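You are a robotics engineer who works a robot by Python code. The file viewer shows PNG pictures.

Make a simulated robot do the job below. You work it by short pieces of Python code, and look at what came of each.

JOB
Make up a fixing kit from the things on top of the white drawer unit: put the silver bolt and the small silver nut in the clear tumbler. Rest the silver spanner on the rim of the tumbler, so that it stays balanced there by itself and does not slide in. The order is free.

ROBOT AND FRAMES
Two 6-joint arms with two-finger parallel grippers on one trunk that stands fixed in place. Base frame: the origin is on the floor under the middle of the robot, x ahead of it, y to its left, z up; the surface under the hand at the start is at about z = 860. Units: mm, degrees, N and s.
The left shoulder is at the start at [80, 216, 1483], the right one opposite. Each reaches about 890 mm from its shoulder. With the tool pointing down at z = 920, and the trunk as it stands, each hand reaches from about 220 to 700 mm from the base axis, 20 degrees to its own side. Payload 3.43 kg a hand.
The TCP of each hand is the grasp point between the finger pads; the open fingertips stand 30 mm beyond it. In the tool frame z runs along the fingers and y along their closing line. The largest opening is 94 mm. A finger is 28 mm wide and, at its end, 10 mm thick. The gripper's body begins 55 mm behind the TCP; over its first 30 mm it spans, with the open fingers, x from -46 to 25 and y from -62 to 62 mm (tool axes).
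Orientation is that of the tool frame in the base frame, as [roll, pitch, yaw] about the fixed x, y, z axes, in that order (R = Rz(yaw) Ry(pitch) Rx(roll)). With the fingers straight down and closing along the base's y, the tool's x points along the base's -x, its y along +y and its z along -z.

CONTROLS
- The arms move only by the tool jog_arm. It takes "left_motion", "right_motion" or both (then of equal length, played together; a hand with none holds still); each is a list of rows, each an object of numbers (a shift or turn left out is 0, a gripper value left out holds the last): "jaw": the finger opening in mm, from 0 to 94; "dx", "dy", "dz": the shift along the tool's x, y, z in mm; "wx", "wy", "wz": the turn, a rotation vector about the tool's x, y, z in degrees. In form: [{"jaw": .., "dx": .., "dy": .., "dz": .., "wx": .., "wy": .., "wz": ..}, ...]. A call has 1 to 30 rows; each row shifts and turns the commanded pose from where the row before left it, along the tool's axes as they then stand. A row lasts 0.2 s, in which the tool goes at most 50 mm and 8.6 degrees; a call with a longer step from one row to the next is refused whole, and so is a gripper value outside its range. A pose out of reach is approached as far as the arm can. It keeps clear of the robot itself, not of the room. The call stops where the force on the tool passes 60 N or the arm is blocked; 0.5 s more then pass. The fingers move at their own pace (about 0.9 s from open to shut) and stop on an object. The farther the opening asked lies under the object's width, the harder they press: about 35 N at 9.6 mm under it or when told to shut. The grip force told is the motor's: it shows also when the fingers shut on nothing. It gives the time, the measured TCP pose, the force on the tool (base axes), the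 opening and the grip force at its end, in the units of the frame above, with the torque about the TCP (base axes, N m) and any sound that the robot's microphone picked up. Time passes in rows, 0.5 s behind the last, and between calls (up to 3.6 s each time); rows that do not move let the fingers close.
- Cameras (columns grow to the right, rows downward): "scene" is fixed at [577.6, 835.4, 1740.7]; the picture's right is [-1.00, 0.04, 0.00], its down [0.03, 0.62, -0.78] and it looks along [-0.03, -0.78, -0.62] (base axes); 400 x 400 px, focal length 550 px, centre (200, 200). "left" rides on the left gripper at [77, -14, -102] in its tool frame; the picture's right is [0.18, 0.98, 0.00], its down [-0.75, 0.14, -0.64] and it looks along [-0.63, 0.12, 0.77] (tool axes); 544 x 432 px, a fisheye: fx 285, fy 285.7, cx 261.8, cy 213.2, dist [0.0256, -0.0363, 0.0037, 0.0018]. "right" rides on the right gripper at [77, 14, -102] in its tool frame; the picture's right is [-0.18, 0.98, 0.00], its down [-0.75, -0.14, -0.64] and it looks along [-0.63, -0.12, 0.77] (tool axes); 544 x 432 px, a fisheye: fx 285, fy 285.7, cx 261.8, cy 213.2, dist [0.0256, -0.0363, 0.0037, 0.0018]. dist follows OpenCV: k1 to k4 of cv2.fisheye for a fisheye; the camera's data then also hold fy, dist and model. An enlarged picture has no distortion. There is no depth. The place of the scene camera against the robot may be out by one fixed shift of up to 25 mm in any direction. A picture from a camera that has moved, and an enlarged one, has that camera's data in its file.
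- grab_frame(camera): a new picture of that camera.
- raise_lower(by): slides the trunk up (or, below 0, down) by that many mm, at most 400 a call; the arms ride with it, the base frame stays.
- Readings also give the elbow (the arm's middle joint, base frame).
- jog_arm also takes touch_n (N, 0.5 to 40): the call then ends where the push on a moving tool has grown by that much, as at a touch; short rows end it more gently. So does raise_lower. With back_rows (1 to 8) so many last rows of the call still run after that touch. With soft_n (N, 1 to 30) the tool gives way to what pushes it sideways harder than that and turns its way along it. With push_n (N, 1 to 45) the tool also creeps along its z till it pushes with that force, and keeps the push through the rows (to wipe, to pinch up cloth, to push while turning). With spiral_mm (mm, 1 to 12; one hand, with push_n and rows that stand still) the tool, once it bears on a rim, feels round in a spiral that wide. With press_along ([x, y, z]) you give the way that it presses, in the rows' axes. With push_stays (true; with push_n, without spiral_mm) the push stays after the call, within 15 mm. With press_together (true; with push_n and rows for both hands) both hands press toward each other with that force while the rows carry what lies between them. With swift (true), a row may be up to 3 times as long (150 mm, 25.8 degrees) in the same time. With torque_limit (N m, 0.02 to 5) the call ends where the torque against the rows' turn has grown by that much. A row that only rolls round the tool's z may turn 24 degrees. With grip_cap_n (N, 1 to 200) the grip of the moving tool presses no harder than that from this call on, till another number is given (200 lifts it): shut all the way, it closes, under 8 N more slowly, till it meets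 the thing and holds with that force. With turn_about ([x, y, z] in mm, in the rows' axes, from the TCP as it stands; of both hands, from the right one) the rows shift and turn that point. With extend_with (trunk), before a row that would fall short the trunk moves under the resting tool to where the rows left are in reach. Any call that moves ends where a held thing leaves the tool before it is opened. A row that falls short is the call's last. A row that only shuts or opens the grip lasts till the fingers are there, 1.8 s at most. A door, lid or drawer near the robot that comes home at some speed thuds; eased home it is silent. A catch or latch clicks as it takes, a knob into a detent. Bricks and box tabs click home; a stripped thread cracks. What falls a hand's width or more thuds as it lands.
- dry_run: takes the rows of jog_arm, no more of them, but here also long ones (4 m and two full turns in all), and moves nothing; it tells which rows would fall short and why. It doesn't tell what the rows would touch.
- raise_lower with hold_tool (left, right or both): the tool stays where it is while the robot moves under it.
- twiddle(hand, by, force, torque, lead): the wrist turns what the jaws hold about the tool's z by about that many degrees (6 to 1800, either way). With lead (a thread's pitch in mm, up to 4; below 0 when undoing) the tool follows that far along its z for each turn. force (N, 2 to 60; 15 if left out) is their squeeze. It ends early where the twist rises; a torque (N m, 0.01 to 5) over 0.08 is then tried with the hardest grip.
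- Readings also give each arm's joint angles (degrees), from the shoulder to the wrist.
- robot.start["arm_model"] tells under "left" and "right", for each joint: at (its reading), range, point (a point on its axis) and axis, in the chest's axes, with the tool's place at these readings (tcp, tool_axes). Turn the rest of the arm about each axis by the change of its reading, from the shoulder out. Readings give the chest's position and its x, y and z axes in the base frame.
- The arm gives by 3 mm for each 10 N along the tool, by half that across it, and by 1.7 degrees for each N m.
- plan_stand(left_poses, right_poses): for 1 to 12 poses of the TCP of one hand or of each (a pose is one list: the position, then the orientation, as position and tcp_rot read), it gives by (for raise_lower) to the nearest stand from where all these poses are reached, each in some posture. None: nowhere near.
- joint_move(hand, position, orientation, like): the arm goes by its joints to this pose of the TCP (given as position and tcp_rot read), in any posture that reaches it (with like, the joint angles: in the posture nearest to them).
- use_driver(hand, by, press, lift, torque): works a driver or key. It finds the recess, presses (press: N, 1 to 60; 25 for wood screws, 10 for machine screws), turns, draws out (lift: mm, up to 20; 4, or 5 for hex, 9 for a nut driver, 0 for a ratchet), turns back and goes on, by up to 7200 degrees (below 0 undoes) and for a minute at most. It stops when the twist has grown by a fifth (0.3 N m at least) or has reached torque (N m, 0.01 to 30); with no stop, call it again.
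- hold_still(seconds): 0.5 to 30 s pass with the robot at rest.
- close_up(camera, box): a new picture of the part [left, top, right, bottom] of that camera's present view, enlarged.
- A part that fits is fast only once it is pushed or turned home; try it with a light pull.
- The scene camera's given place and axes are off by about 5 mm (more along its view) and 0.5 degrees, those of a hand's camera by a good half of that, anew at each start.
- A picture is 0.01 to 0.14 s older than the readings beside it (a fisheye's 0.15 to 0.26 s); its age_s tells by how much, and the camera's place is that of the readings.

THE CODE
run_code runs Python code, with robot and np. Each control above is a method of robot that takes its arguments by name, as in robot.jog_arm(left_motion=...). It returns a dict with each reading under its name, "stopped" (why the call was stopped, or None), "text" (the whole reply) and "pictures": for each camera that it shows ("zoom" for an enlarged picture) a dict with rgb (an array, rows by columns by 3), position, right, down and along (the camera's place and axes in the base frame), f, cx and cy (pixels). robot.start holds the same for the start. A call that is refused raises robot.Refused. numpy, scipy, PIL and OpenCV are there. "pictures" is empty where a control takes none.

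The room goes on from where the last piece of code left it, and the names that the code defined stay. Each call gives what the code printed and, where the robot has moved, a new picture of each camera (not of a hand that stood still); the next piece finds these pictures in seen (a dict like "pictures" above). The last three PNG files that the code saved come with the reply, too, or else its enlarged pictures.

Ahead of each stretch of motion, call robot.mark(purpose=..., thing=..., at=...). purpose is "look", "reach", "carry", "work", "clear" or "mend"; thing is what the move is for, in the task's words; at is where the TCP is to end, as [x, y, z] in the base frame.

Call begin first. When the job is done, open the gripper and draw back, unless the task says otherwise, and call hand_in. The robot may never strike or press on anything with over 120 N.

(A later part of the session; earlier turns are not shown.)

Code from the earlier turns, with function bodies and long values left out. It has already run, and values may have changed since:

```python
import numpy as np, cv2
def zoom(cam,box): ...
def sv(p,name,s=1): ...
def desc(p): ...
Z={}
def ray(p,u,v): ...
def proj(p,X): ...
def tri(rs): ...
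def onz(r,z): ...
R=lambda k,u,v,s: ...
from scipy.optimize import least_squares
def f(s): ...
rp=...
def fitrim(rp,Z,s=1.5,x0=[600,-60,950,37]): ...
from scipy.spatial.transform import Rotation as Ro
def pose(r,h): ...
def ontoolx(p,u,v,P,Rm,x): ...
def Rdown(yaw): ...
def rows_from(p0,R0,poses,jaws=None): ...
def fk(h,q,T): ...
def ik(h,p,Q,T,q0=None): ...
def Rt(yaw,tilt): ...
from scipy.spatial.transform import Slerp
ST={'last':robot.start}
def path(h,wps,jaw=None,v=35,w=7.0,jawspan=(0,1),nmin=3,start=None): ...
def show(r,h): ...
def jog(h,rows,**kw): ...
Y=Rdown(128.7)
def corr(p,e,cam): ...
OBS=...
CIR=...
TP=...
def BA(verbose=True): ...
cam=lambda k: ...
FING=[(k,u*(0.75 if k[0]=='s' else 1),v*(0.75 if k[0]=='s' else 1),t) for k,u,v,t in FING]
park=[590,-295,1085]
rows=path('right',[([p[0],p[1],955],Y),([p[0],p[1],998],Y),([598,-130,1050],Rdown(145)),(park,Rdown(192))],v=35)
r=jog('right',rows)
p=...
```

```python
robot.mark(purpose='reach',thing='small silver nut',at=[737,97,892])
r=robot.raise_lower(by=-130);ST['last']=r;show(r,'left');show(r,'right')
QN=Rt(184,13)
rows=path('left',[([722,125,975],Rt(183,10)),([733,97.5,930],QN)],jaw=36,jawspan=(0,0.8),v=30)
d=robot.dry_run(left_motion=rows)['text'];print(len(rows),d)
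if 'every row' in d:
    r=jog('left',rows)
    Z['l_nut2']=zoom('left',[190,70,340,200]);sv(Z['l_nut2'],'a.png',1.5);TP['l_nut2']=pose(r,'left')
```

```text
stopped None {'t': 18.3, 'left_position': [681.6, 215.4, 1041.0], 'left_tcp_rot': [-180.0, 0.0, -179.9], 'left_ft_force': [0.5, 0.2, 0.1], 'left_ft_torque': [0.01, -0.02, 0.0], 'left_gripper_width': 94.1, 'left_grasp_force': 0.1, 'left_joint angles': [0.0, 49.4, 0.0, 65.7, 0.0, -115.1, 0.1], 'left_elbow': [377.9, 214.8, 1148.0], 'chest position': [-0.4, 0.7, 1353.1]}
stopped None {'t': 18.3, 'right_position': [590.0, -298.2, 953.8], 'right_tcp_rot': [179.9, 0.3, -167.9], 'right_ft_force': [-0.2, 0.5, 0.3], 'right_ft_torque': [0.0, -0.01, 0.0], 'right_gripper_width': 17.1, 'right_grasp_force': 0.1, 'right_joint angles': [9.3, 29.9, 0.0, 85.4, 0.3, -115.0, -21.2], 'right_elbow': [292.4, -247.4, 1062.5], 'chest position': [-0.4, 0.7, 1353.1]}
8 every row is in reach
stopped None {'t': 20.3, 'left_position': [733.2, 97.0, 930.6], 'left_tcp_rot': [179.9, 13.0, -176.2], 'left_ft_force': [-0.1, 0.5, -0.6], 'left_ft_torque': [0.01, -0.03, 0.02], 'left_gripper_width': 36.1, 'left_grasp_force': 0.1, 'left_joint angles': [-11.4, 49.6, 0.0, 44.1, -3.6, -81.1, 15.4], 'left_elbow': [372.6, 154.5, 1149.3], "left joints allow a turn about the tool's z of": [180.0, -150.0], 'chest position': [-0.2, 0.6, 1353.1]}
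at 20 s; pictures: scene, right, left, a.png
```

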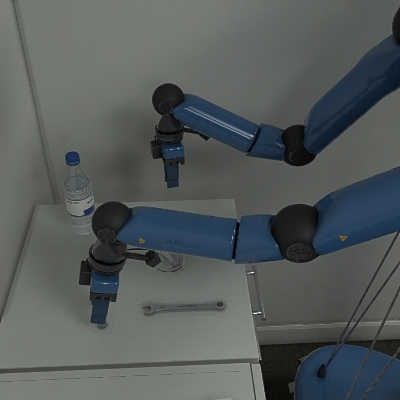

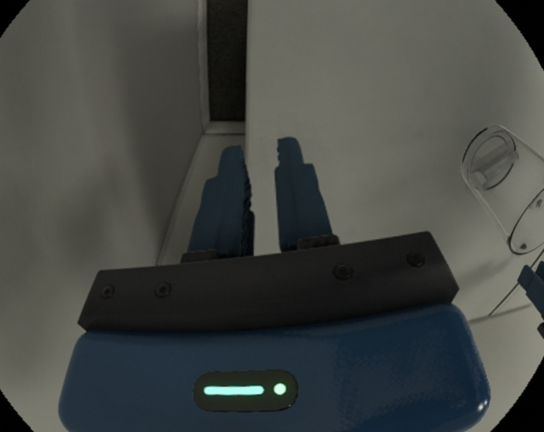

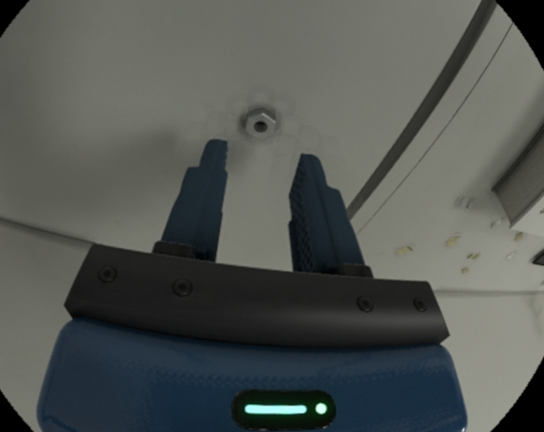

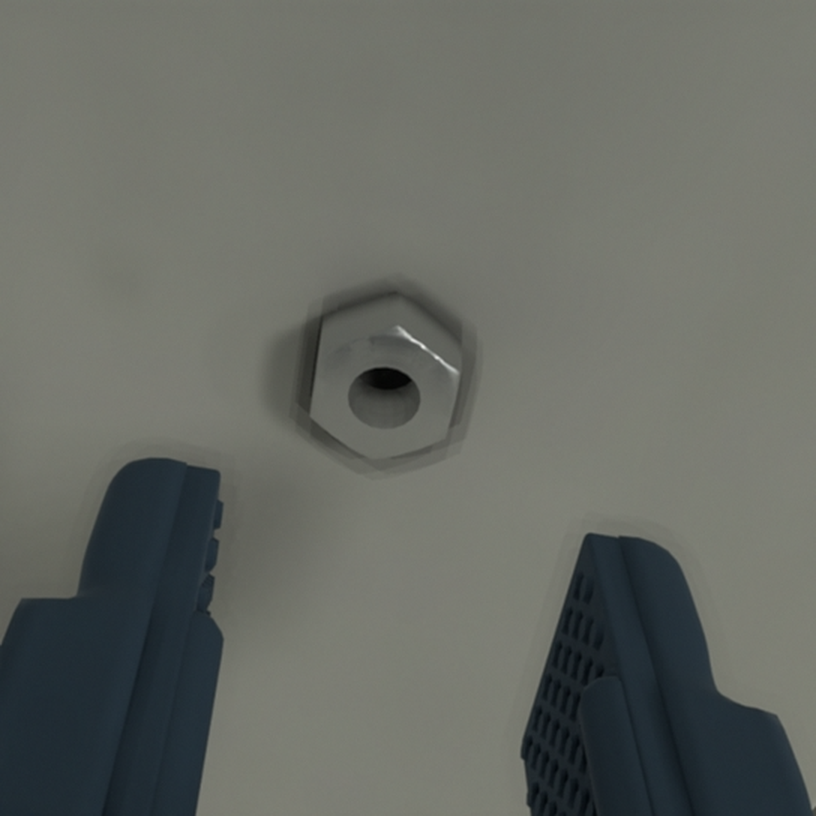

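```python
OBS['nut'].append(('l_nut2',384,398,1.5));OBS['spot'].append(('l_nut2',122,272,1.5))
FING+=[('l_nut2',220,471,[14,-18,30]),('l_nut2',588,534,[14,18,30])]
E,P,C=BA()
Zc={k:cam(k) for k in Z}
for nm,ZZ in (('raw',Z),('corr',Zc)):
  for z in (864,868):
    print(nm,z,onz(ray(ZZ['l_nut2'],384/1.5,398/1.5),z),[onz(ray(ZZ['l_nut2'],u/1.5,v/1.5),z-0.5)[:2] for u,v in [(396,327),(460,374),(447,437),(374,459),(311,416),(319,355)]])
print([ontoolx(Z['l_nut2'],u/1.5,v/1.5,*TP['l_nut2'],14) for u,v in [(220,471),(588,534)]])
```

```text
s [ 15.08 -25.97  -9.64  -0.2   -0.24   0.33]
l [ 2.21 -1.81  4.65  0.05 -0.28  0.54]
r [-3.21  1.56  1.82  0.23  0.43 -0.08]
nut [738.5  96.4 864.7] [0.8 0.5 1.4]
jaw [638.5  59.8 862.8] [0.6 0.6 1.4]
spot [735.8  63.  856.5] [0.8 0.5 1.5]
head [ 629.8 -282.6  877.2] [1.  1.3 2.8]
btip [ 599.2 -244.1  858.7] [0.6 1.1 2.6]
ring [493.4  63.2 868.6] [0.9 1.4 2.7]
rim [599.9 -79.8 948.3  39. ] [0.4 0.5 0.8 0.2]
prior [ 0.8 -1.3 -0.5 -0.4 -0.5  0.7  0.9 -0.7  1.9  0.2 -0.9  1.8 -1.3  0.6
  0.7  0.8  1.4 -0.3]
nut [ 0.   0.4 -0.3 -1.2 -0.3 -0.5 -0.7  1.   1.1  0.6]
jaw [-1.  -0.1  0.8 -0.6 -0.8  0.7 -0.6 -0.2]
spot [ 1.   0.6 -0.3 -0.3  1.6 -0.1 -0.7  1.4  0.4  1.1]
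head [ 1.5  1.3 -1.7  0.4]
btip [ 0.4  1.  -0.6 -0.3 -0.8 -1.5]
ring [-0.4 -1.1 -0.5  0.3]
rim [-0.7 -0.5 -0.2 -0.2 -0.5  0.1 -0.1  0.7  0.3  0.   0.2 -0.3 -0.1 -0.4
 -0.6 -0.4 -1.2 -0.7  0.5  1.1  0.9  1.5  0.2  0.3  0.4 -0.  -0.5 -0.7
 -0.6 -0.5  0.4  0.3  0.1 -0.1  0.3  0.1  1.2  0.9  0.4  0.1  0.3 -1.2
 -1.4 -0.4 -0.   0.2  0.6  0.4]
fing [ 2.8 -1.4  1.2 -1.  -0.8 -0.  -1.5 -1.2  1.   0.6 -1.1 -0.9  2.  -0.6
 -2.7  1.4  1.2 -3.6  0.8 -1.6  0.7 -0.3  2.3 -1.3  1.   0.7 -0.7  0. ]
raw 864 [739.8  94.1 864. ] [array([730.1,  93.1]), array([734.3, 102.3]), array([743.7, 103.4]), array([749.6,  95.1]), array([745.3,  85.9]), array([736.4,  85. ])]
raw 868 [737.   93.6 868. ] [array([727.6,  92.6]), array([731.6, 101.6]), array([740.8, 102.6]), array([746.6,  94.6]), array([742.4,  85.6]), array([733.7,  84.7])]
corr 864 [738.7  95.8 864. ] [array([729.3,  94.9]), array([733.4, 103.8]), array([742.5, 104.7]), array([748.2,  96.7]), array([743.9,  87.7]), array([735.3,  87. ])]
corr 868 [735.9  95.3 868. ] [array([726.8,  94.4]), array([730.8, 103.1]), array([739.6, 104. ]), array([745.1,  96.2]), array([741. ,  87.4]), array([732.6,  86.7])]
[array([ 14. , -20.9,  28. ]), array([14. , 17.1, 28.2])]
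at 20 s; pictures: none, as the robot has not moved
```

```python
QN=Rt(185,13)
p0,Q0=pose(ST['last'],'left')
zs=[922,912,903,897,894,892,890.5,889,887.5,886]
poses=[]
for i,z_ in enumerate(zs):
    a=min(1,(i+1)/3);poses.append((np.r_[p0[:2]+(np.array([737,96.])-p0[:2])*a,z_],Slerp([0,1],Ro.concatenate([Q0,QN]))(a)))
rows=rows_from(p0,Q0,poses,[32,30]+[None]*8)
up=QN.inv().apply([0,0,1.2]);rows.append(dict(dx=float(up[0]),dy=float(up[1]),dz=float(up[2])))
r=jog('left',rows,touch_n=3,back_rows=1)
Z['l_n3']=zoom('left',[190,80,340,210]);sv(Z['l_n3'],'a.png',1.5)
Z['s_n3']=zoom('scene',[68,280,135,347]);sv(Z['s_n3'],'b.png',2)
```

```text
stopped None {'t': 23.5, 'left_position': [737.7, 97.7, 893.6], 'left_tcp_rot': [179.8, 13.0, -175.2], 'left_ft_force': [0.4, 0.1, -0.3], 'left_ft_torque': [-0.02, -0.01, 0.02], 'left_gripper_width': 30.4, 'left_grasp_force': 0.1, 'left_joint angles': [-11.4, 53.5, 0.0, 29.9, -3.9, -70.9, 17.1], 'left_elbow': [384.5, 153.9, 1164.9], "left joints allow a turn about the tool's z of": [190.0, -150.0], 'chest position': [-0.2, 0.7, 1353.1]}
at 23 s; pictures: scene, left, a.png, b.png
```

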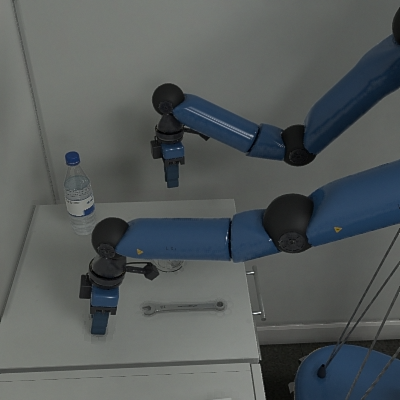

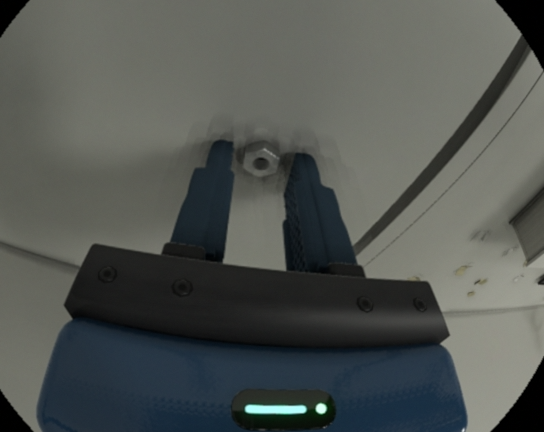

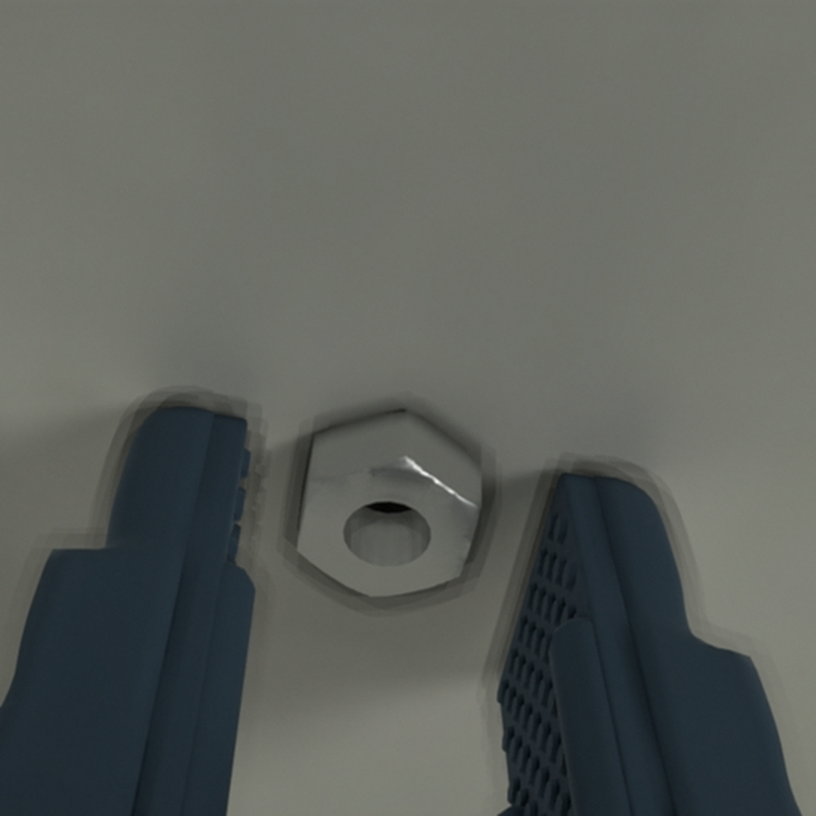

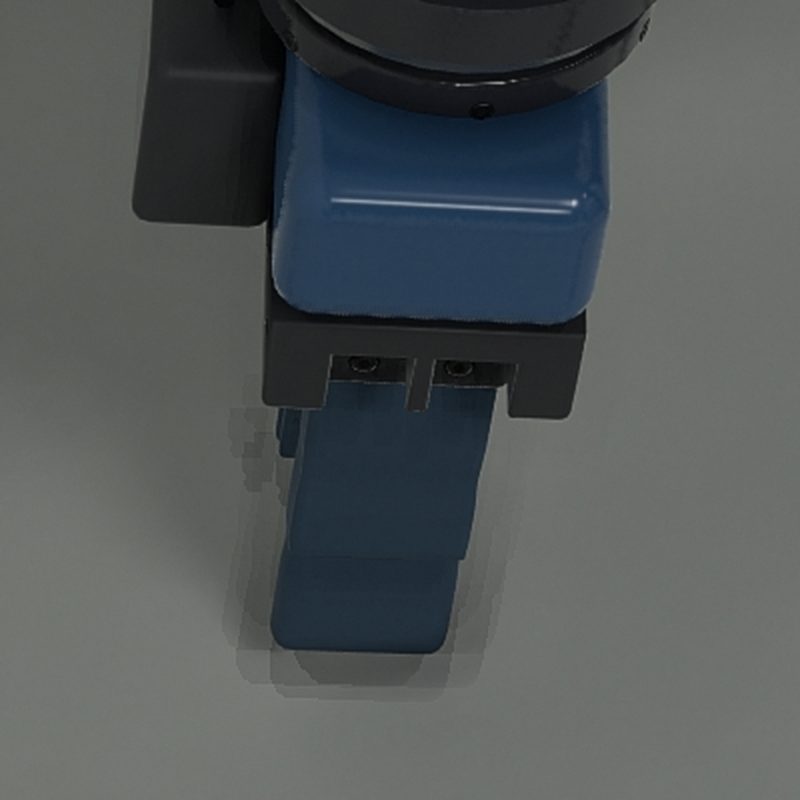

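```python
print(r['text'])
p,Q=pose(r,'left')
Zc={k:cam(k) for k in Z}
for ZZ in (Z,Zc):
  for z in (865,868):
    X=onz(ray(ZZ['l_n3'],387/1.5,535/1.5),z);print(X,Q.inv().apply(X-p).round(1))
```

```text
t: 23.5
left_position: [737.7, 97.7, 893.6]
left_tcp_rot: [179.8, 13.0, -175.2]
left_ft_force: [0.4, 0.1, -0.3]
left_ft_torque: [-0.02, -0.01, 0.02]
left_gripper_width: 30.4
left_grasp_force: 0.1
left_joint angles: [-11.4, 53.5, 0.0, 29.9, -3.9, -70.9, 17.1]
left_elbow: [384.5, 153.9, 1164.9]
right_position: [590.1, -298.2, 953.4]
right_tcp_rot: [179.9, 0.3, -167.9]
right_ft_force: [0.7, 0.3, 0.5]
right_ft_torque: [0.01, 0.01, -0.02]
right_gripper_width: 17.1
right_grasp_force: 0.1
right_joint angles: [9.3, 29.8, 0.0, 85.4, 0.3, -115.0, -21.3]
right_elbow: [290.4, -248.6, 1056.6]
left joints allow a turn about the tool's z of: [190.0, -150.0]
a touch in row 8; it went on from row 11
trunk travel left (down, up): [-685.0, 155.0]
chest position: [-0.2, 0.7, 1353.1]
chest axes: [[1.0, 0.0, -0.0003], [0.0, 1.0, 0.0], [0.0003, 0.0, 1.0]]
[742.6  97.8 865. ] [ 1.7 -0.4 29. ]
[739.9  97.2 868. ] [ 3.7 -0.8 25.4]
[740.6  99.1 865. ] [ 3.5  1.1 28.5]
[737.9  98.5 868. ] [ 5.5  0.7 25. ]
at 23 s; pictures: none, as the robot has not moved
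```

```python
r=jog('left',[{'jaw':10}])
Z['l_n4']=zoom('left',[190,80,340,210]);sv(Z['l_n4'],'a.png',1.5)
```

```text
stopped None {'t': 24.2, 'left_position': [737.8, 97.3, 893.9], 'left_tcp_rot': [-179.8, 13.0, -174.7], 'left_ft_force': [-0.2, -0.4, 0.1], 'left_mean force': [-0.26, 0.1, 0.05], 'left_ft_torque': [-0.03, 0.01, -0.01], 'left_gripper_width': 15.4, 'left_grasp_force': 18.5, 'left_joint angles': [-11.3, 53.4, 0.0, 30.1, -3.7, -71.0, 17.3], 'left_elbow': [384.5, 153.9, 1164.9], "left joints allow a turn about the tool's z of": [190.0, -150.0], 'chest position': [-0.1, 0.5, 1353.1]}
at 24 s; pictures: scene, left, a.png
```

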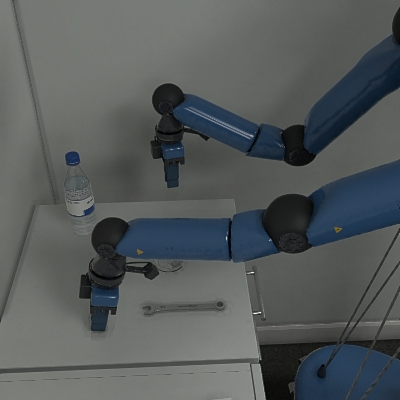

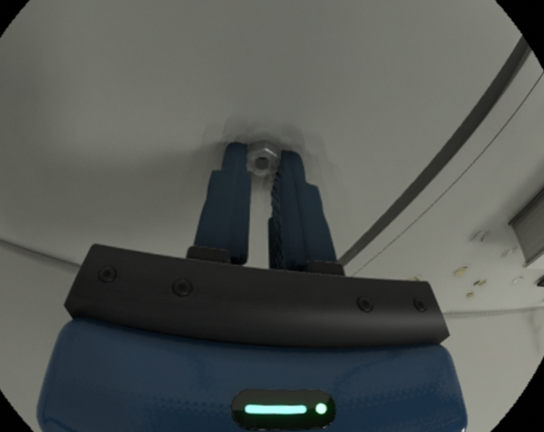

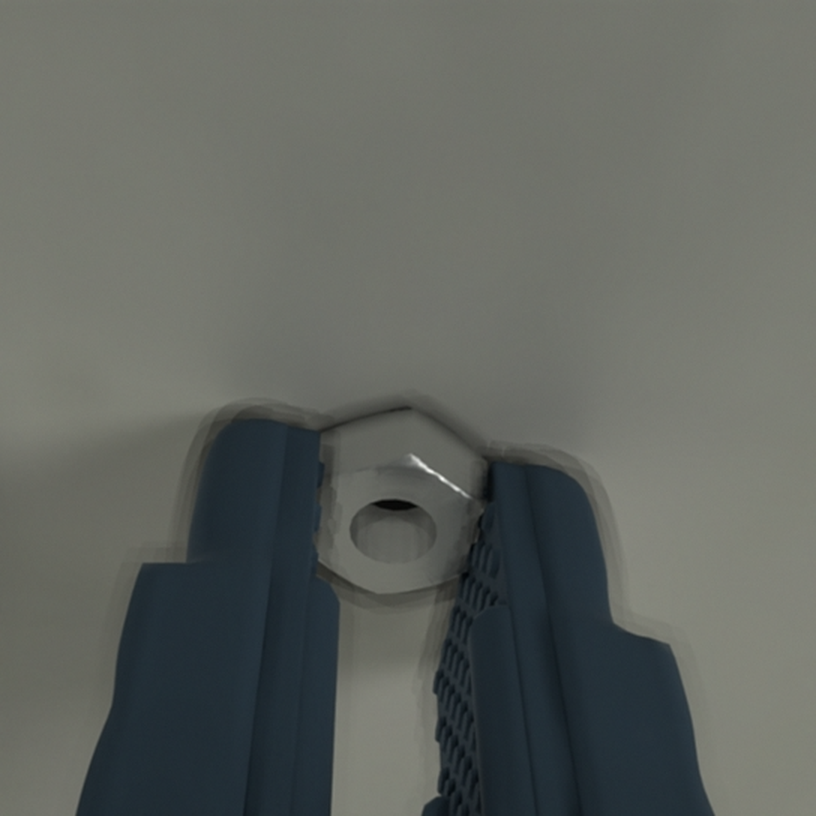

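```python
V=Rdown(180)
rows=path('left',[([728,88,945],Rt(184,12)),([665,5,1000],Rt(182,5)),([600.5,-79,998],V)],v=35)
d=robot.dry_run(left_motion=rows)['text'];print(len(rows),d)
robot.mark(purpose='carry',thing='small silver nut',at=[600.5,-79,919])
if 'every row' in d:
    r=jog('left',rows)
    Z['l_ov2']=zoom('left',[175,50,355,220]);sv(Z['l_ov2'],'a.png',1.5);TP['l_ov2']=pose(r,'left')
```

```text
10 every row is in reach
stopped None {'t': 26.6, 'left_position': [599.4, -80.4, 995.8], 'left_tcp_rot': [179.6, 0.2, -179.8], 'left_ft_force': [-0.3, -0.6, 0.0], 'left_ft_torque': [0.01, -0.04, 0.0], 'left_gripper_width': 15.4, 'left_grasp_force': 18.3, 'left_joint angles': [-29.8, 46.0, 0.0, 63.8, -0.4, -109.8, 29.8], 'left_elbow': [328.2, 75.9, 1129.5], "left joints allow a turn about the tool's z of": [200.0, -140.0], 'chest position': [-0.2, 0.6, 1353.1]}
at 27 s; pictures: scene, left, a.png
```

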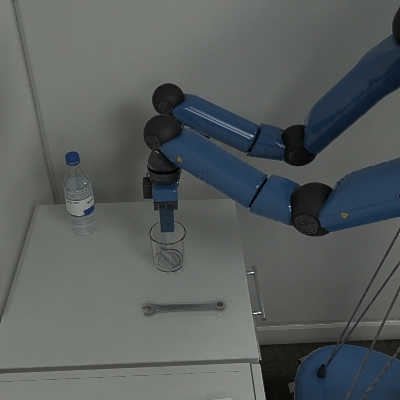

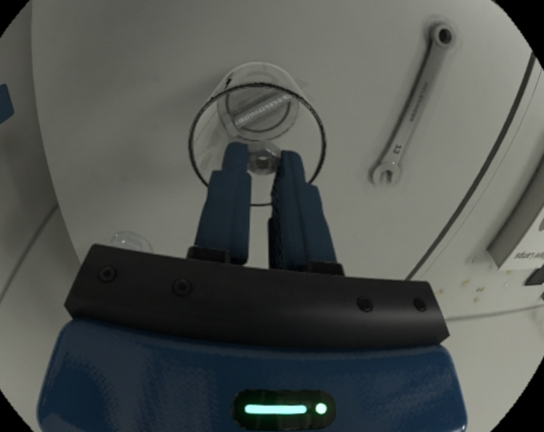

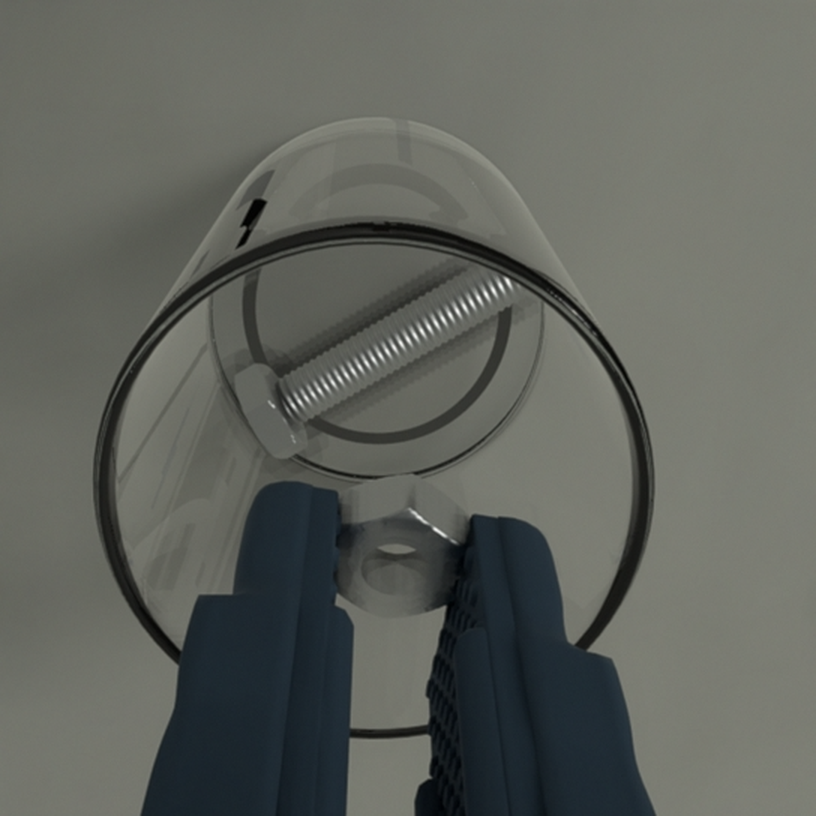

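```python
rp['l_ov2']=[(380,233),(280,245),(190,297),(125,380),(104,480),(120,570),(170,652),(385,734),(480,252),(570,305),(630,400),(644,490),(627,575),(590,640)]
CIR['rim']['l_ov2']=[(u/1.5,v/1.5) for u,v in rp['l_ov2']]
E,P,C=BA(False);print(C,P)
Zc={k:cam(k) for k in Z}
for z in (947,950,953):
  for ZZ in (Z,Zc):
    pts=np.array([onz(ray(ZZ['l_ov2'],u/1.5,v/1.5),z)[:2] for u,v in rp['l_ov2']])
    s=least_squares(lambda x:np.hypot(*(pts-x[:2]).T)-x[2],[600,-80,38]);print(z,s.x.round(1),np.abs(s.fun).max().round(1))
Z['l_sp2']=zoom('left',[355,10,475,200]);sv(Z['l_sp2'],'a.png',1.5)
```

```text
{'rim': array([599.70261844, -80.74803982, 947.05861222,  39.30421085])} {'nut': array([738.86037371,  96.6673051 , 863.55370834]), 'jaw': array([638.46288387,  59.67888939, 861.39629177]), 'spot': array([736.2623674 ,  63.10284998, 855.29057912]), 'head': array([ 630.296329  , -283.95020408,  875.18164393]), 'btip': array([ 598.96839306, -244.59428805,  857.96448584]), 'ring': array([492.80069277,  62.87372151, 867.07784644])}
947 [600.3 -83.3  40.8] 0.5
947 [599.  -81.3  39.5] 0.5
950 [598.7 -83.5  39.9] 0.5
950 [597.5 -81.6  38.7] 0.4
953 [597.1 -83.8  39.2] 0.5
953 [595.9 -81.8  37.9] 0.5
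at 27 s; pictures: a.png
```

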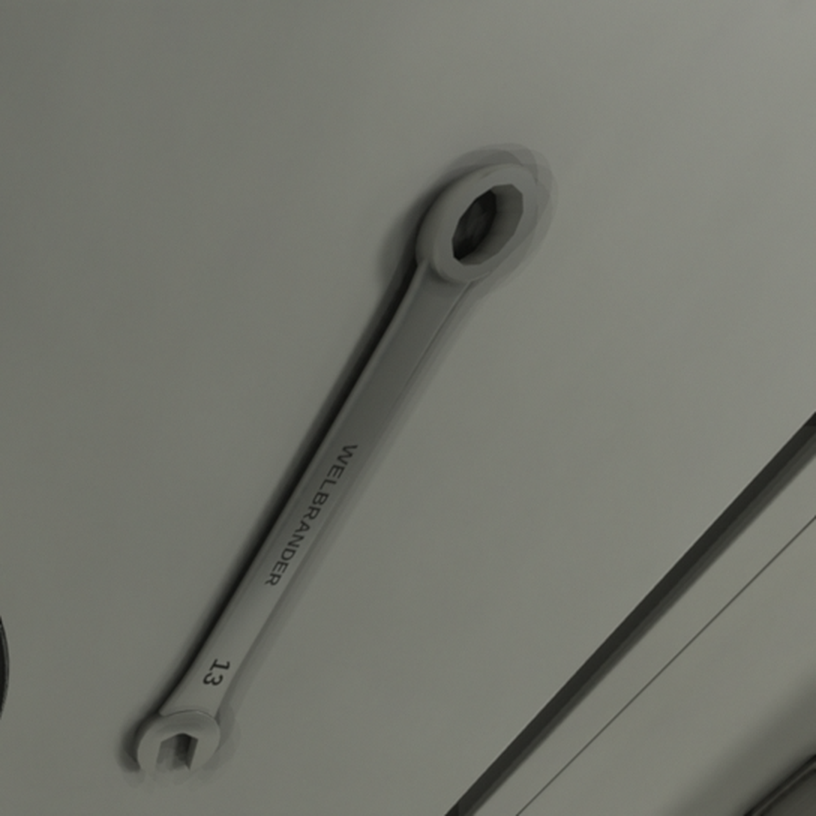

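```python
p,Q=pose(ST['last'],'left')
rows=path('left',[(p+[-0.6,-1.0,-15],V),(p+[-0.6,-1.0,-77],V)],v=15,start=(p,V))
r=jog('left',rows,touch_n=3);print([l for l in r['text'].split('\n') if 'touch' in l])
Z['l_in']=zoom('left',[150,40,380,260]);sv(Z['l_in'],'a.png',1.5)
Z['s_in2']=zoom('scene',[125,195,212,282]);sv(Z['s_in2'],'b.png',2)
```

```text
stopped None {'t': 30.1, 'left_position': [599.7, -79.3, 921.2], 'left_tcp_rot': [179.6, 0.2, -179.8], 'left_ft_force': [-0.4, 0.4, -0.5], 'left_ft_torque': [0.0, -0.01, 0.0], 'left_gripper_width': 15.4, 'left_grasp_force': 18.5, 'left_joint angles': [-29.7, 43.8, 0.0, 54.4, -0.3, -98.1, 29.8], 'left_elbow': [319.1, 76.4, 1116.2], "left joints allow a turn about the tool's z of": [200.0, -140.0], 'chest position': [-0.1, 0.6, 1353.1]}
[]
at 30 s; pictures: scene, left, a.png, b.png
```

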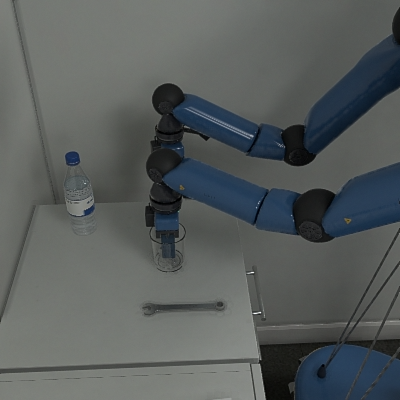

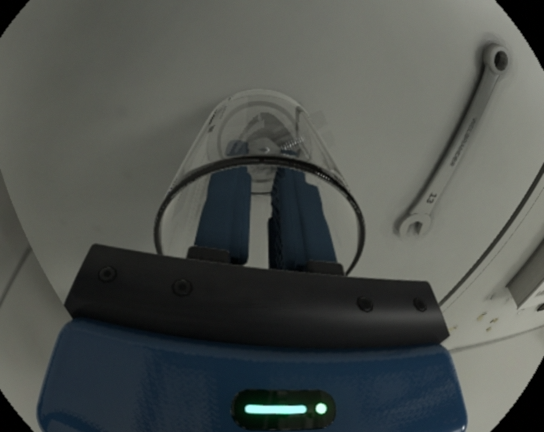

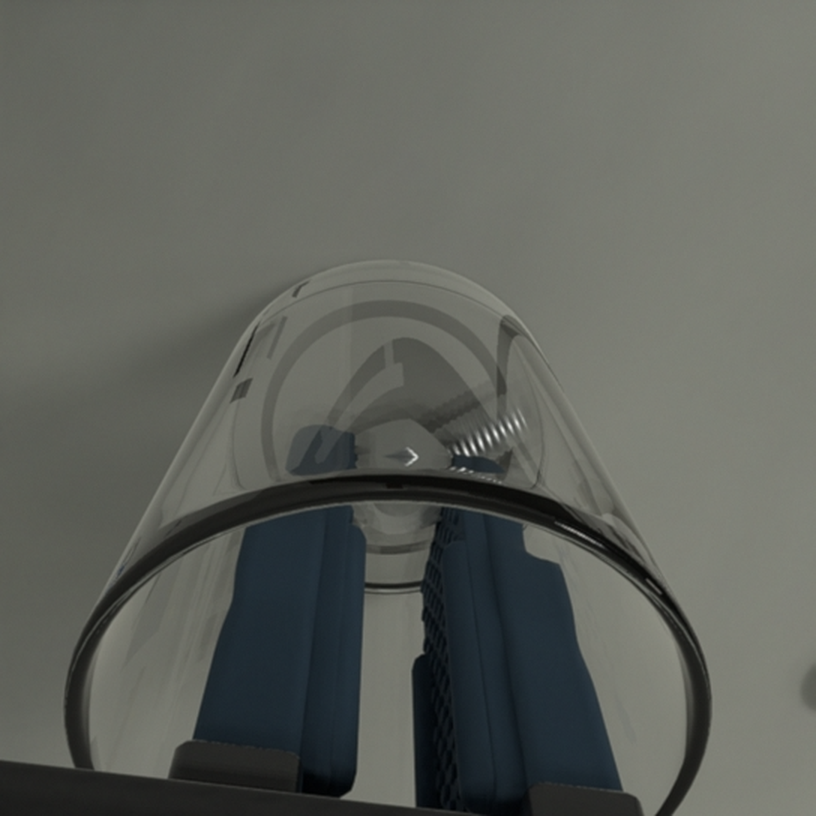

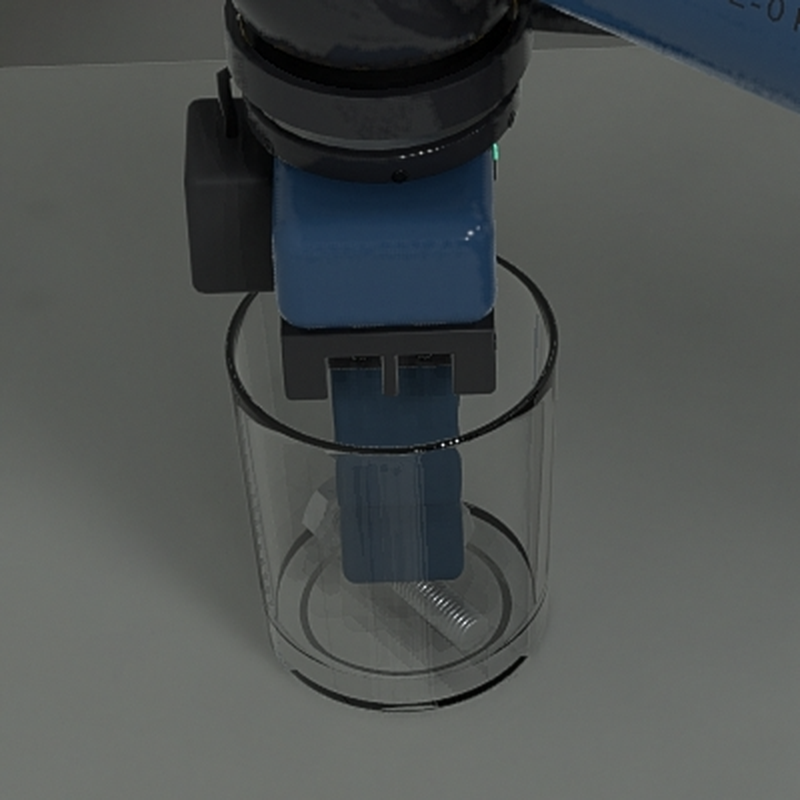

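```python
robot.mark(purpose='clear',thing='small silver nut',at=[600,-79,998])
r=jog('left',[{'jaw':21.5}]);print(r['text'][-200:])
Z['s_in3']=zoom('scene',[125,195,212,282]);sv(Z['s_in3'],'b.png',2)
Zc={k:cam(k) for k in Z}
for ZZ in (Z,Zc):
    g=lambda u,v,z:onz(ray(ZZ['l_sp2'],u/1.5,v/1.5),z)
    print('ring',g(488,224,869),'ring end',g(522,170,868),'jaw v',g(181,732,866),'tips',g(148,772,865),g(196,770,865),'W',g(349,450,865),'R',g(273,580,865),'13',g(217,671,865))
    print('edges',g(345,410,865),g(385,420,865),g(265,550,865),g(298,560,865))
print(tri([ray(Zc['l_sp2'],488/1.5,224/1.5),ray(Zc['s_sp'],678/2,353/2),ray(Zc['r_park'],570/1.5,482/1.5)]))
print(tri([ray(Zc['l_sp2'],217/1.5,671/1.5),ray(Zc['s_sp'],224/2,377/2),ray(Zc['r_nut3'],27/1.5,463/1.5),ray(Zc['l_sp'],427/1.5,271/1.5)]))
print(tri([ray(Zc['l_sp2'],349/1.5,450/1.5),ray(Zc['s_sp'],491/2,367/2)]),tri([ray(Zc['l_sp2'],273/1.5,580/1.5),ray(Zc['s_sp'],350/2,372/2),ray(Zc['r_glass'],617/1.5,92/1.5)]))
```

```text
stopped None {'t': 30.9, 'left_position': [599.9, -79.4, 921.0], 'left_tcp_rot': [179.6, 0.2, -179.8], 'left_ft_force': [0.3, -0.6, 0.3], 'left_mean force': [-0.15, -0.18, 0.13], 'left_ft_torque': [0.02, -0.02, 0.03], 'left_gripper_width': 21.7, 'left_grasp_force': 0.1, 'left_joint angles': [-29.7, 43.9, 0.0, 54.2, -0.3, -98.0, 29.8], 'left_elbow': [320.8, 77.3, 1118.1], "left joints allow a turn about the tool's z of": [200.0, -140.0], 'chest position': [-0.2, 0.6, 1353.1]}
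n about the tool's z of: [200.0, -140.0]
trunk travel left (down, up): [-685.0, 155.0]
chest position: [-0.2, 0.6, 1353.1]
chest axes: [[1.0, 0.0, -0.0003], [0.0, 1.0, 0.0001], [0.0003, -0.0001, 1.0]]
ring [489.1  58.1 869. ] ring end [479.2  59.3 868. ] jaw v [634.5  55.8 866. ] tips [653.9  52.5 865. ] [649.6  70.5 865. ] W [539.3  58.6 865. ] R [577.4  58.2 865. ] 13 [609.9  56.9 865. ]
edges [530.5  51.1 865. ] [530.6  63.8 865. ] [569.3  50.4 865. ] [570.2  62.4 865. ]
ring [492.2  58.9 869. ] ring end [482.5  60.3 868. ] jaw v [634.8  55.  866. ] tips [653.7  51.6 865. ] [649.7  69.2 865. ] W [541.4  58.9 865. ] R [578.8  58.  865. ] 13 [610.7  56.4 865. ]
edges [532.7  51.6 865. ] [533.   64.1 865. ] [570.8  50.5 865. ] [571.8  62.3 865. ]
(array([493. ,  61.2, 865.5]), [1.2, 0.6, 1.8])
(array([613.2,  59.6, 860.7]), [0.9, 0.2, 0.7, 0.6])
(array([541.9,  60.8, 862.1]), [0.2, 0.2]) (array([580.1,  60.3, 861.6]), [0.5, 0.6, 1.1])
at 31 s; pictures: scene, left, b.png
```

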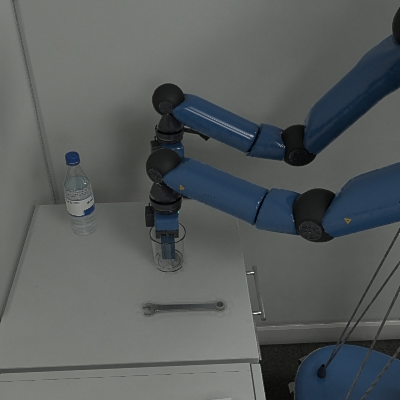

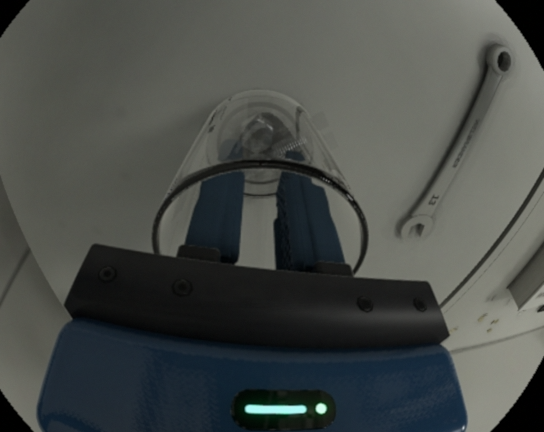

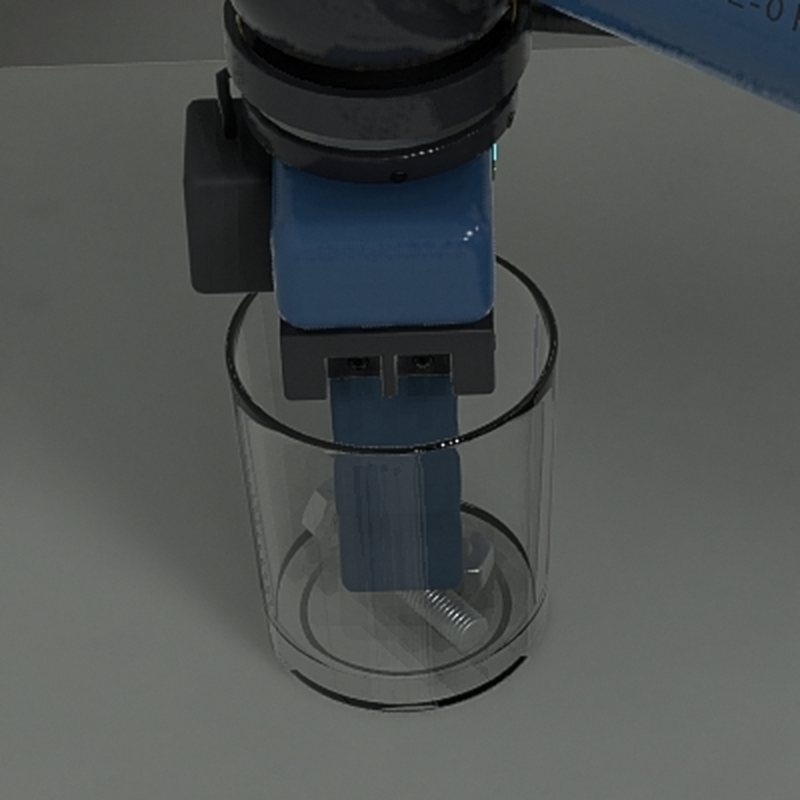

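```python
p,Q=pose(ST['last'],'left')
QS=Rdown(178.8)
rows1=path('left',[(p+[0,0,40],V),(p+[0,0,70],V),([598,-45,1000],V),([585,20,975],QS),([569,59,930],QS)],v=30,start=(p,V))
n=len(rows1);pos=p.copy();Rm=V
for rw in rows1:
    pos=pos+Rm.apply([rw['dx'],rw['dy'],rw['dz']]);Rm=Rm*Ro.from_rotvec([rw['wx'],rw['wy'],rw['wz']],degrees=True)
    if pos[1]>-10: rw['jaw']=32
    print(pos.round(0),rw.get('jaw'))
d=robot.dry_run(left_motion=rows1)['text'];print(d)
robot.mark(purpose='reach',thing='silver spanner',at=[569,59,891])
if 'every row' in d:
    r=jog('left',rows1)
    Z['l_sp3']=zoom('left',[150,0,380,230]);sv(Z['l_sp3'],'a.png',1.5);TP['l_sp3']=pose(r,'left')
```

```text
[600. -79. 930.] None
[600. -79. 951.] None
[600. -79. 983.] None
[599. -65. 998.] None
[597. -32. 999.] None
[591.  -3. 988.] 32
[585.  22. 974.] 32
[577.  42. 955.] 32
[572.  54. 938.] 32
[569.  59. 930.] 32
every row is in reach
stopped None {'t': 33.4, 'left_position': [568.6, 57.5, 930.1], 'left_tcp_rot': [180.0, 0.0, 178.8], 'left_ft_force': [-0.1, -0.2, -0.1], 'left_ft_torque': [0.03, 0.01, 0.03], 'left_gripper_width': 31.5, 'left_grasp_force': 0.0, 'left_joint angles': [-17.9, 28.3, 0.0, 83.5, 0.1, -111.7, 16.6], 'left_elbow': [273.5, 153.5, 1053.9], "left joints allow a turn about the tool's z of": [180.0, -150.0], 'chest position': [-0.2, 0.6, 1353.1]}
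at 33 s; pictures: scene, left, a.png
```

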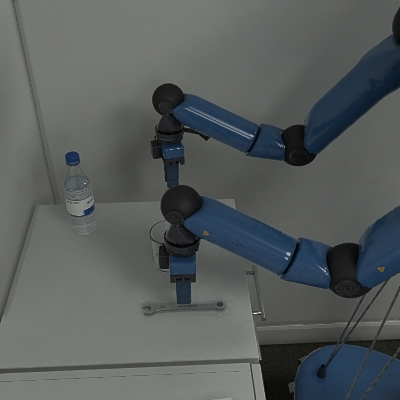

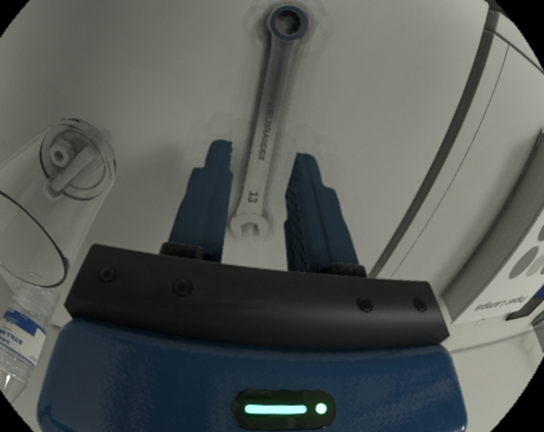

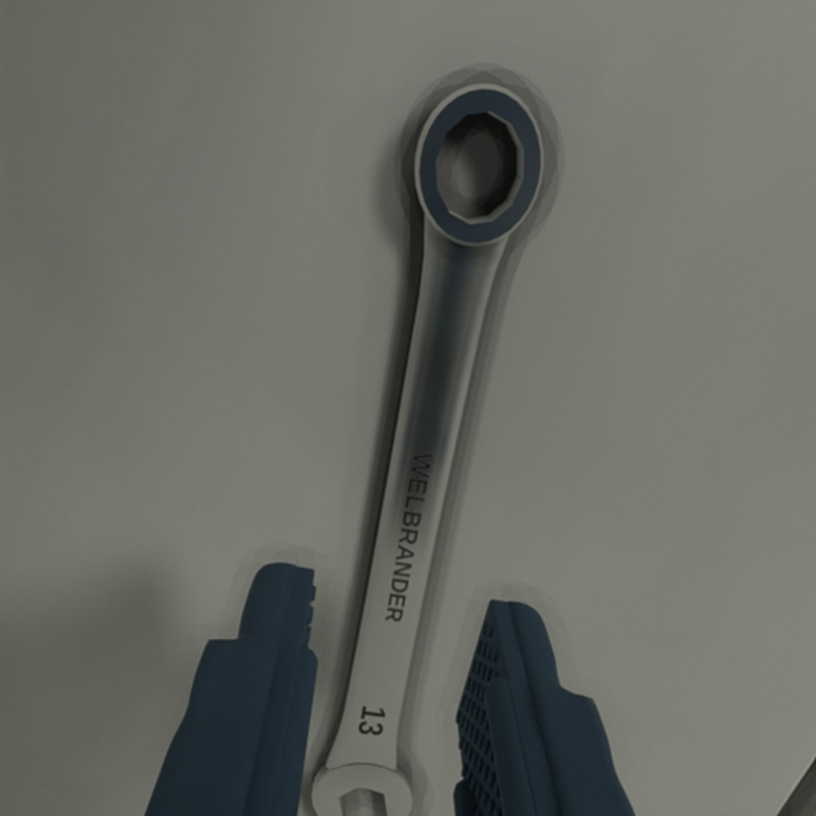

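```python
Zc={k:cam(k) for k in Z};p,Q=TP['l_sp3']
for ZZ in (Z,Zc):
    g=lambda u,v,z:onz(ray(ZZ['l_sp3'],u/1.5,v/1.5),z)
    print('ring',g(479,166,869),'ring end',g(485,85,868),'jaw v',g(359,788,866),'W',g(422,462,865),'R',g(394,616,865),'13',g(372,721,865))
    print('edges',[(g(a,v,865),g(b,v,865)) for a,b,v in [(415,489,300),(390,452,470),(365,420,600),(350,404,690)]])
    print('fing',[ontoolx(ZZ['l_sp3'],u/1.5,v/1.5,p,Q,14) for u,v in [(314,570),(491,601)]])
```

```text
ring [493.9  60.  869. ] ring end [483.8  58.7 868. ] jaw v [639.4  59.  866. ] W [544.8  60.  865. ] R [582.4  60.  865. ] 13 [615.3  59.3 865. ]
edges [(array([515.4,  53.1, 865. ]), array([513.1,  66.9, 865. ])), (array([547.6,  53.4, 865. ]), array([545.4,  66.7, 865. ])), (array([579.3,  52.4, 865. ]), array([577.1,  65.5, 865. ])), (array([606.1,  52.1, 865. ]), array([603.7,  66.2, 865. ]))]
fing [array([ 14. , -17. ,  26.1]), array([14. , 16.1, 25.9])]
ring [495.2  62.7 869. ] ring end [485.3  61.5 868. ] jaw v [636.3  60.2 866. ] W [544.6  62.1 865. ] R [581.1  61.8 865. ] 13 [613.   60.8 865. ]
edges [(array([516. ,  55.7, 865. ]), array([513.9,  69.2, 865. ])), (array([547.2,  55.7, 865. ]), array([545.2,  68.6, 865. ])), (array([578. ,  54.4, 865. ]), array([576. ,  67.2, 865. ])), (array([604. ,  53.8, 865. ]), array([601.9,  67.6, 865. ]))]
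fing [array([ 14. , -14.5,  28.6]), array([14. , 17.8, 27.6])]
at 33 s; pictures: none, as the robot has not moved
```

```python
QS=Rdown(179.2)
p0,Q0=pose(ST['last'],'left')
zs=[921,911,902,896,893,891.5,890,888.5,887]
poses=[]
for i,z_ in enumerate(zs):
    a=min(1,(i+1)/3);poses.append((np.r_[p0[:2]+np.array([1.0,0.8])*a,z_],Slerp([0,1],Ro.concatenate([Q0,QS]))(a)))
rows=rows_from(p0,Q0,poses,[28,26]+[None]*7)
rows.append(dict(dz=-0.8))
r=jog('left',rows,touch_n=3,back_rows=1);print([l for l in r['text'].split('\n') if 'touch' in l])
if r['left_position'][2]<892.5:
    r=jog('left',[{'jaw':0}])
Z['l_sp4']=zoom('left',[150,0,380,230]);sv(Z['l_sp4'],'a.png',1.5)
Z['s_sp4']=zoom('scene',[135,255,235,355]);sv(Z['s_sp4'],'b.png',2)
```

```text
stopped None {'t': 36.7, 'left_position': [569.8, 58.2, 890.1], 'left_tcp_rot': [179.9, -0.1, 179.2], 'left_ft_force': [0.7, 0.2, 0.3], 'left_ft_torque': [-0.01, -0.01, 0.01], 'left_gripper_width': 25.6, 'left_grasp_force': 0.1, 'left_joint angles': [-17.7, 27.1, 0.0, 78.3, 0.0, -105.4, 17.0], 'left_elbow': [266.4, 154.3, 1047.1], "left joints allow a turn about the tool's z of": [180.0, -150.0], 'chest position': [-0.1, 0.6, 1353.1]}
['a touch in row 9; it went on from row 10']
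stopped None {'t': 37.5, 'left_position': [570.0, 58.1, 889.6], 'left_tcp_rot': [179.9, -0.1, 179.2], 'left_ft_force': [-0.4, -0.1, 0.0], 'left_mean force': [-0.15, -0.09, 0.03], 'left_ft_torque': [-0.02, 0.03, 0.02], 'left_gripper_width': 12.8, 'left_grasp_force': 34.7, 'left_joint angles': [-17.7, 27.1, 0.0, 78.1, 0.1, -105.3, 17.0], 'left_elbow': [269.5, 154.1, 1046.9], "left joints allow a turn about the tool's z of": [180.0, -150.0], 'chest position': [-0.2, 0.6, 1353.1]}
at 38 s; pictures: scene, left, a.png, b.png
```

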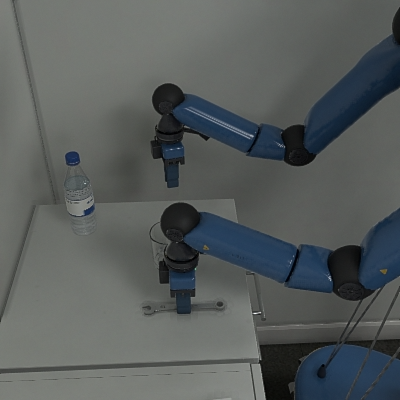

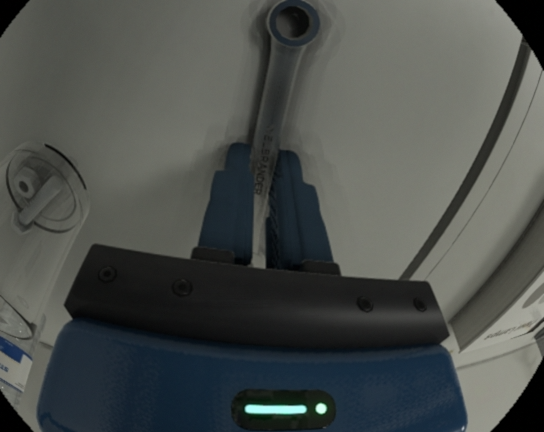

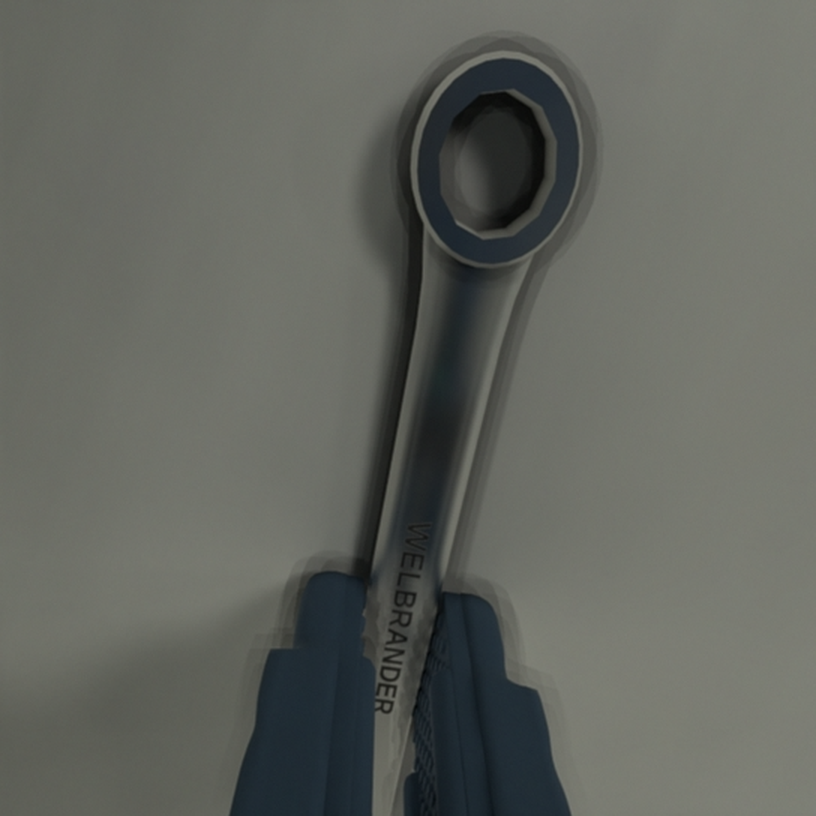

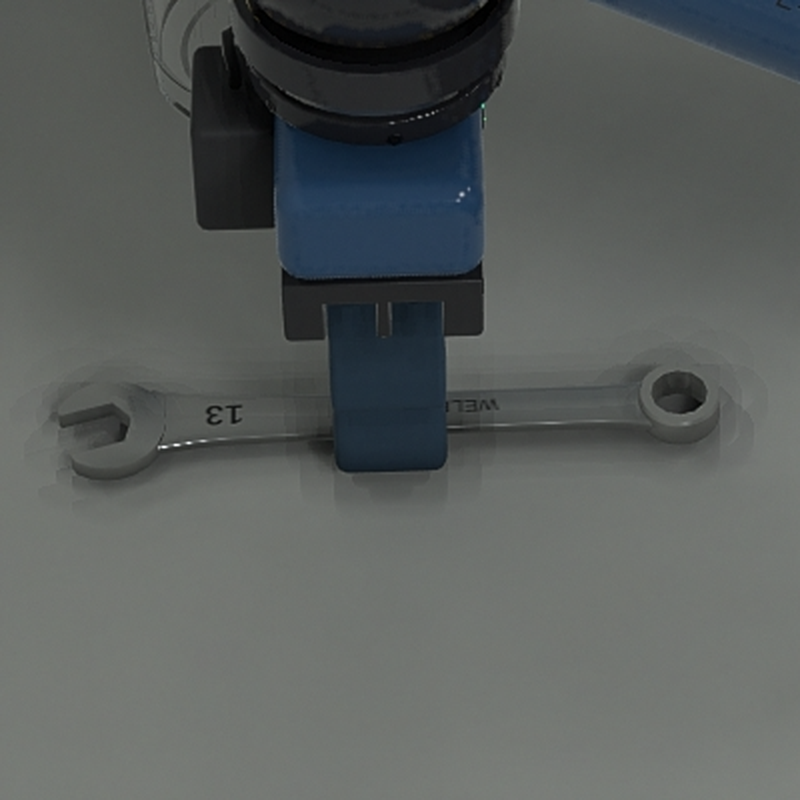

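```python
wp=[([576,53,925],QS),([595,18,972],QS),([602,-30,996],QS),([600,-80,994],QS)]
for a,b in wp: print(ik('left',np.array(a),b,-130)[0])
rows=path('left',wp,v=26)
d=robot.dry_run(left_motion=rows)['text'];print(len(rows),d)
robot.mark(purpose='carry',thing='silver spanner',at=[600,-80,978])
if 'every row' in d:
    r=jog('left',rows)
    Z['l_ov3']=zoom('left',[150,0,380,240]);sv(Z['l_ov3'],'a.png',1.5);TP['l_ov3']=pose(r,'left')
    Z['s_ov3']=zoom('scene',[118,180,218,280]);sv(Z['s_ov3'],'b.png',2)
    Z['r_ov3']=zoom('right',[470,170,544,270]);sv(Z['r_ov3'],'c.png',1.5)
```

```text
[ -18.   30.   -0.   80.    0. -110.   17.]
[ -21.   37.   -0.   77.    0. -114.   20.]
[ -25.   42.   -0.   71.    0. -113.   24.]
[ -30.   46.   -0.   63.    0. -109.   29.]
10 every row is in reach
stopped None {'t': 39.9, 'left_position': [599.3, -78.8, 994.9], 'left_tcp_rot': [179.9, -0.1, 179.2], 'left_ft_force': [0.1, 0.1, -1.3], 'left_ft_torque': [-0.03, -0.03, 0.0], 'left_gripper_width': 12.8, 'left_grasp_force': 34.9, 'left_joint angles': [-29.6, 45.8, 0.0, 64.1, 0.0, -110.0, 28.9], 'left_elbow': [324.0, 76.5, 1126.8], "left joints allow a turn about the tool's z of": [200.0, -140.0], 'chest position': [-0.2, 0.5, 1353.1]}
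at 40 s; pictures: scene, left, a.png, b.png, c.png
```

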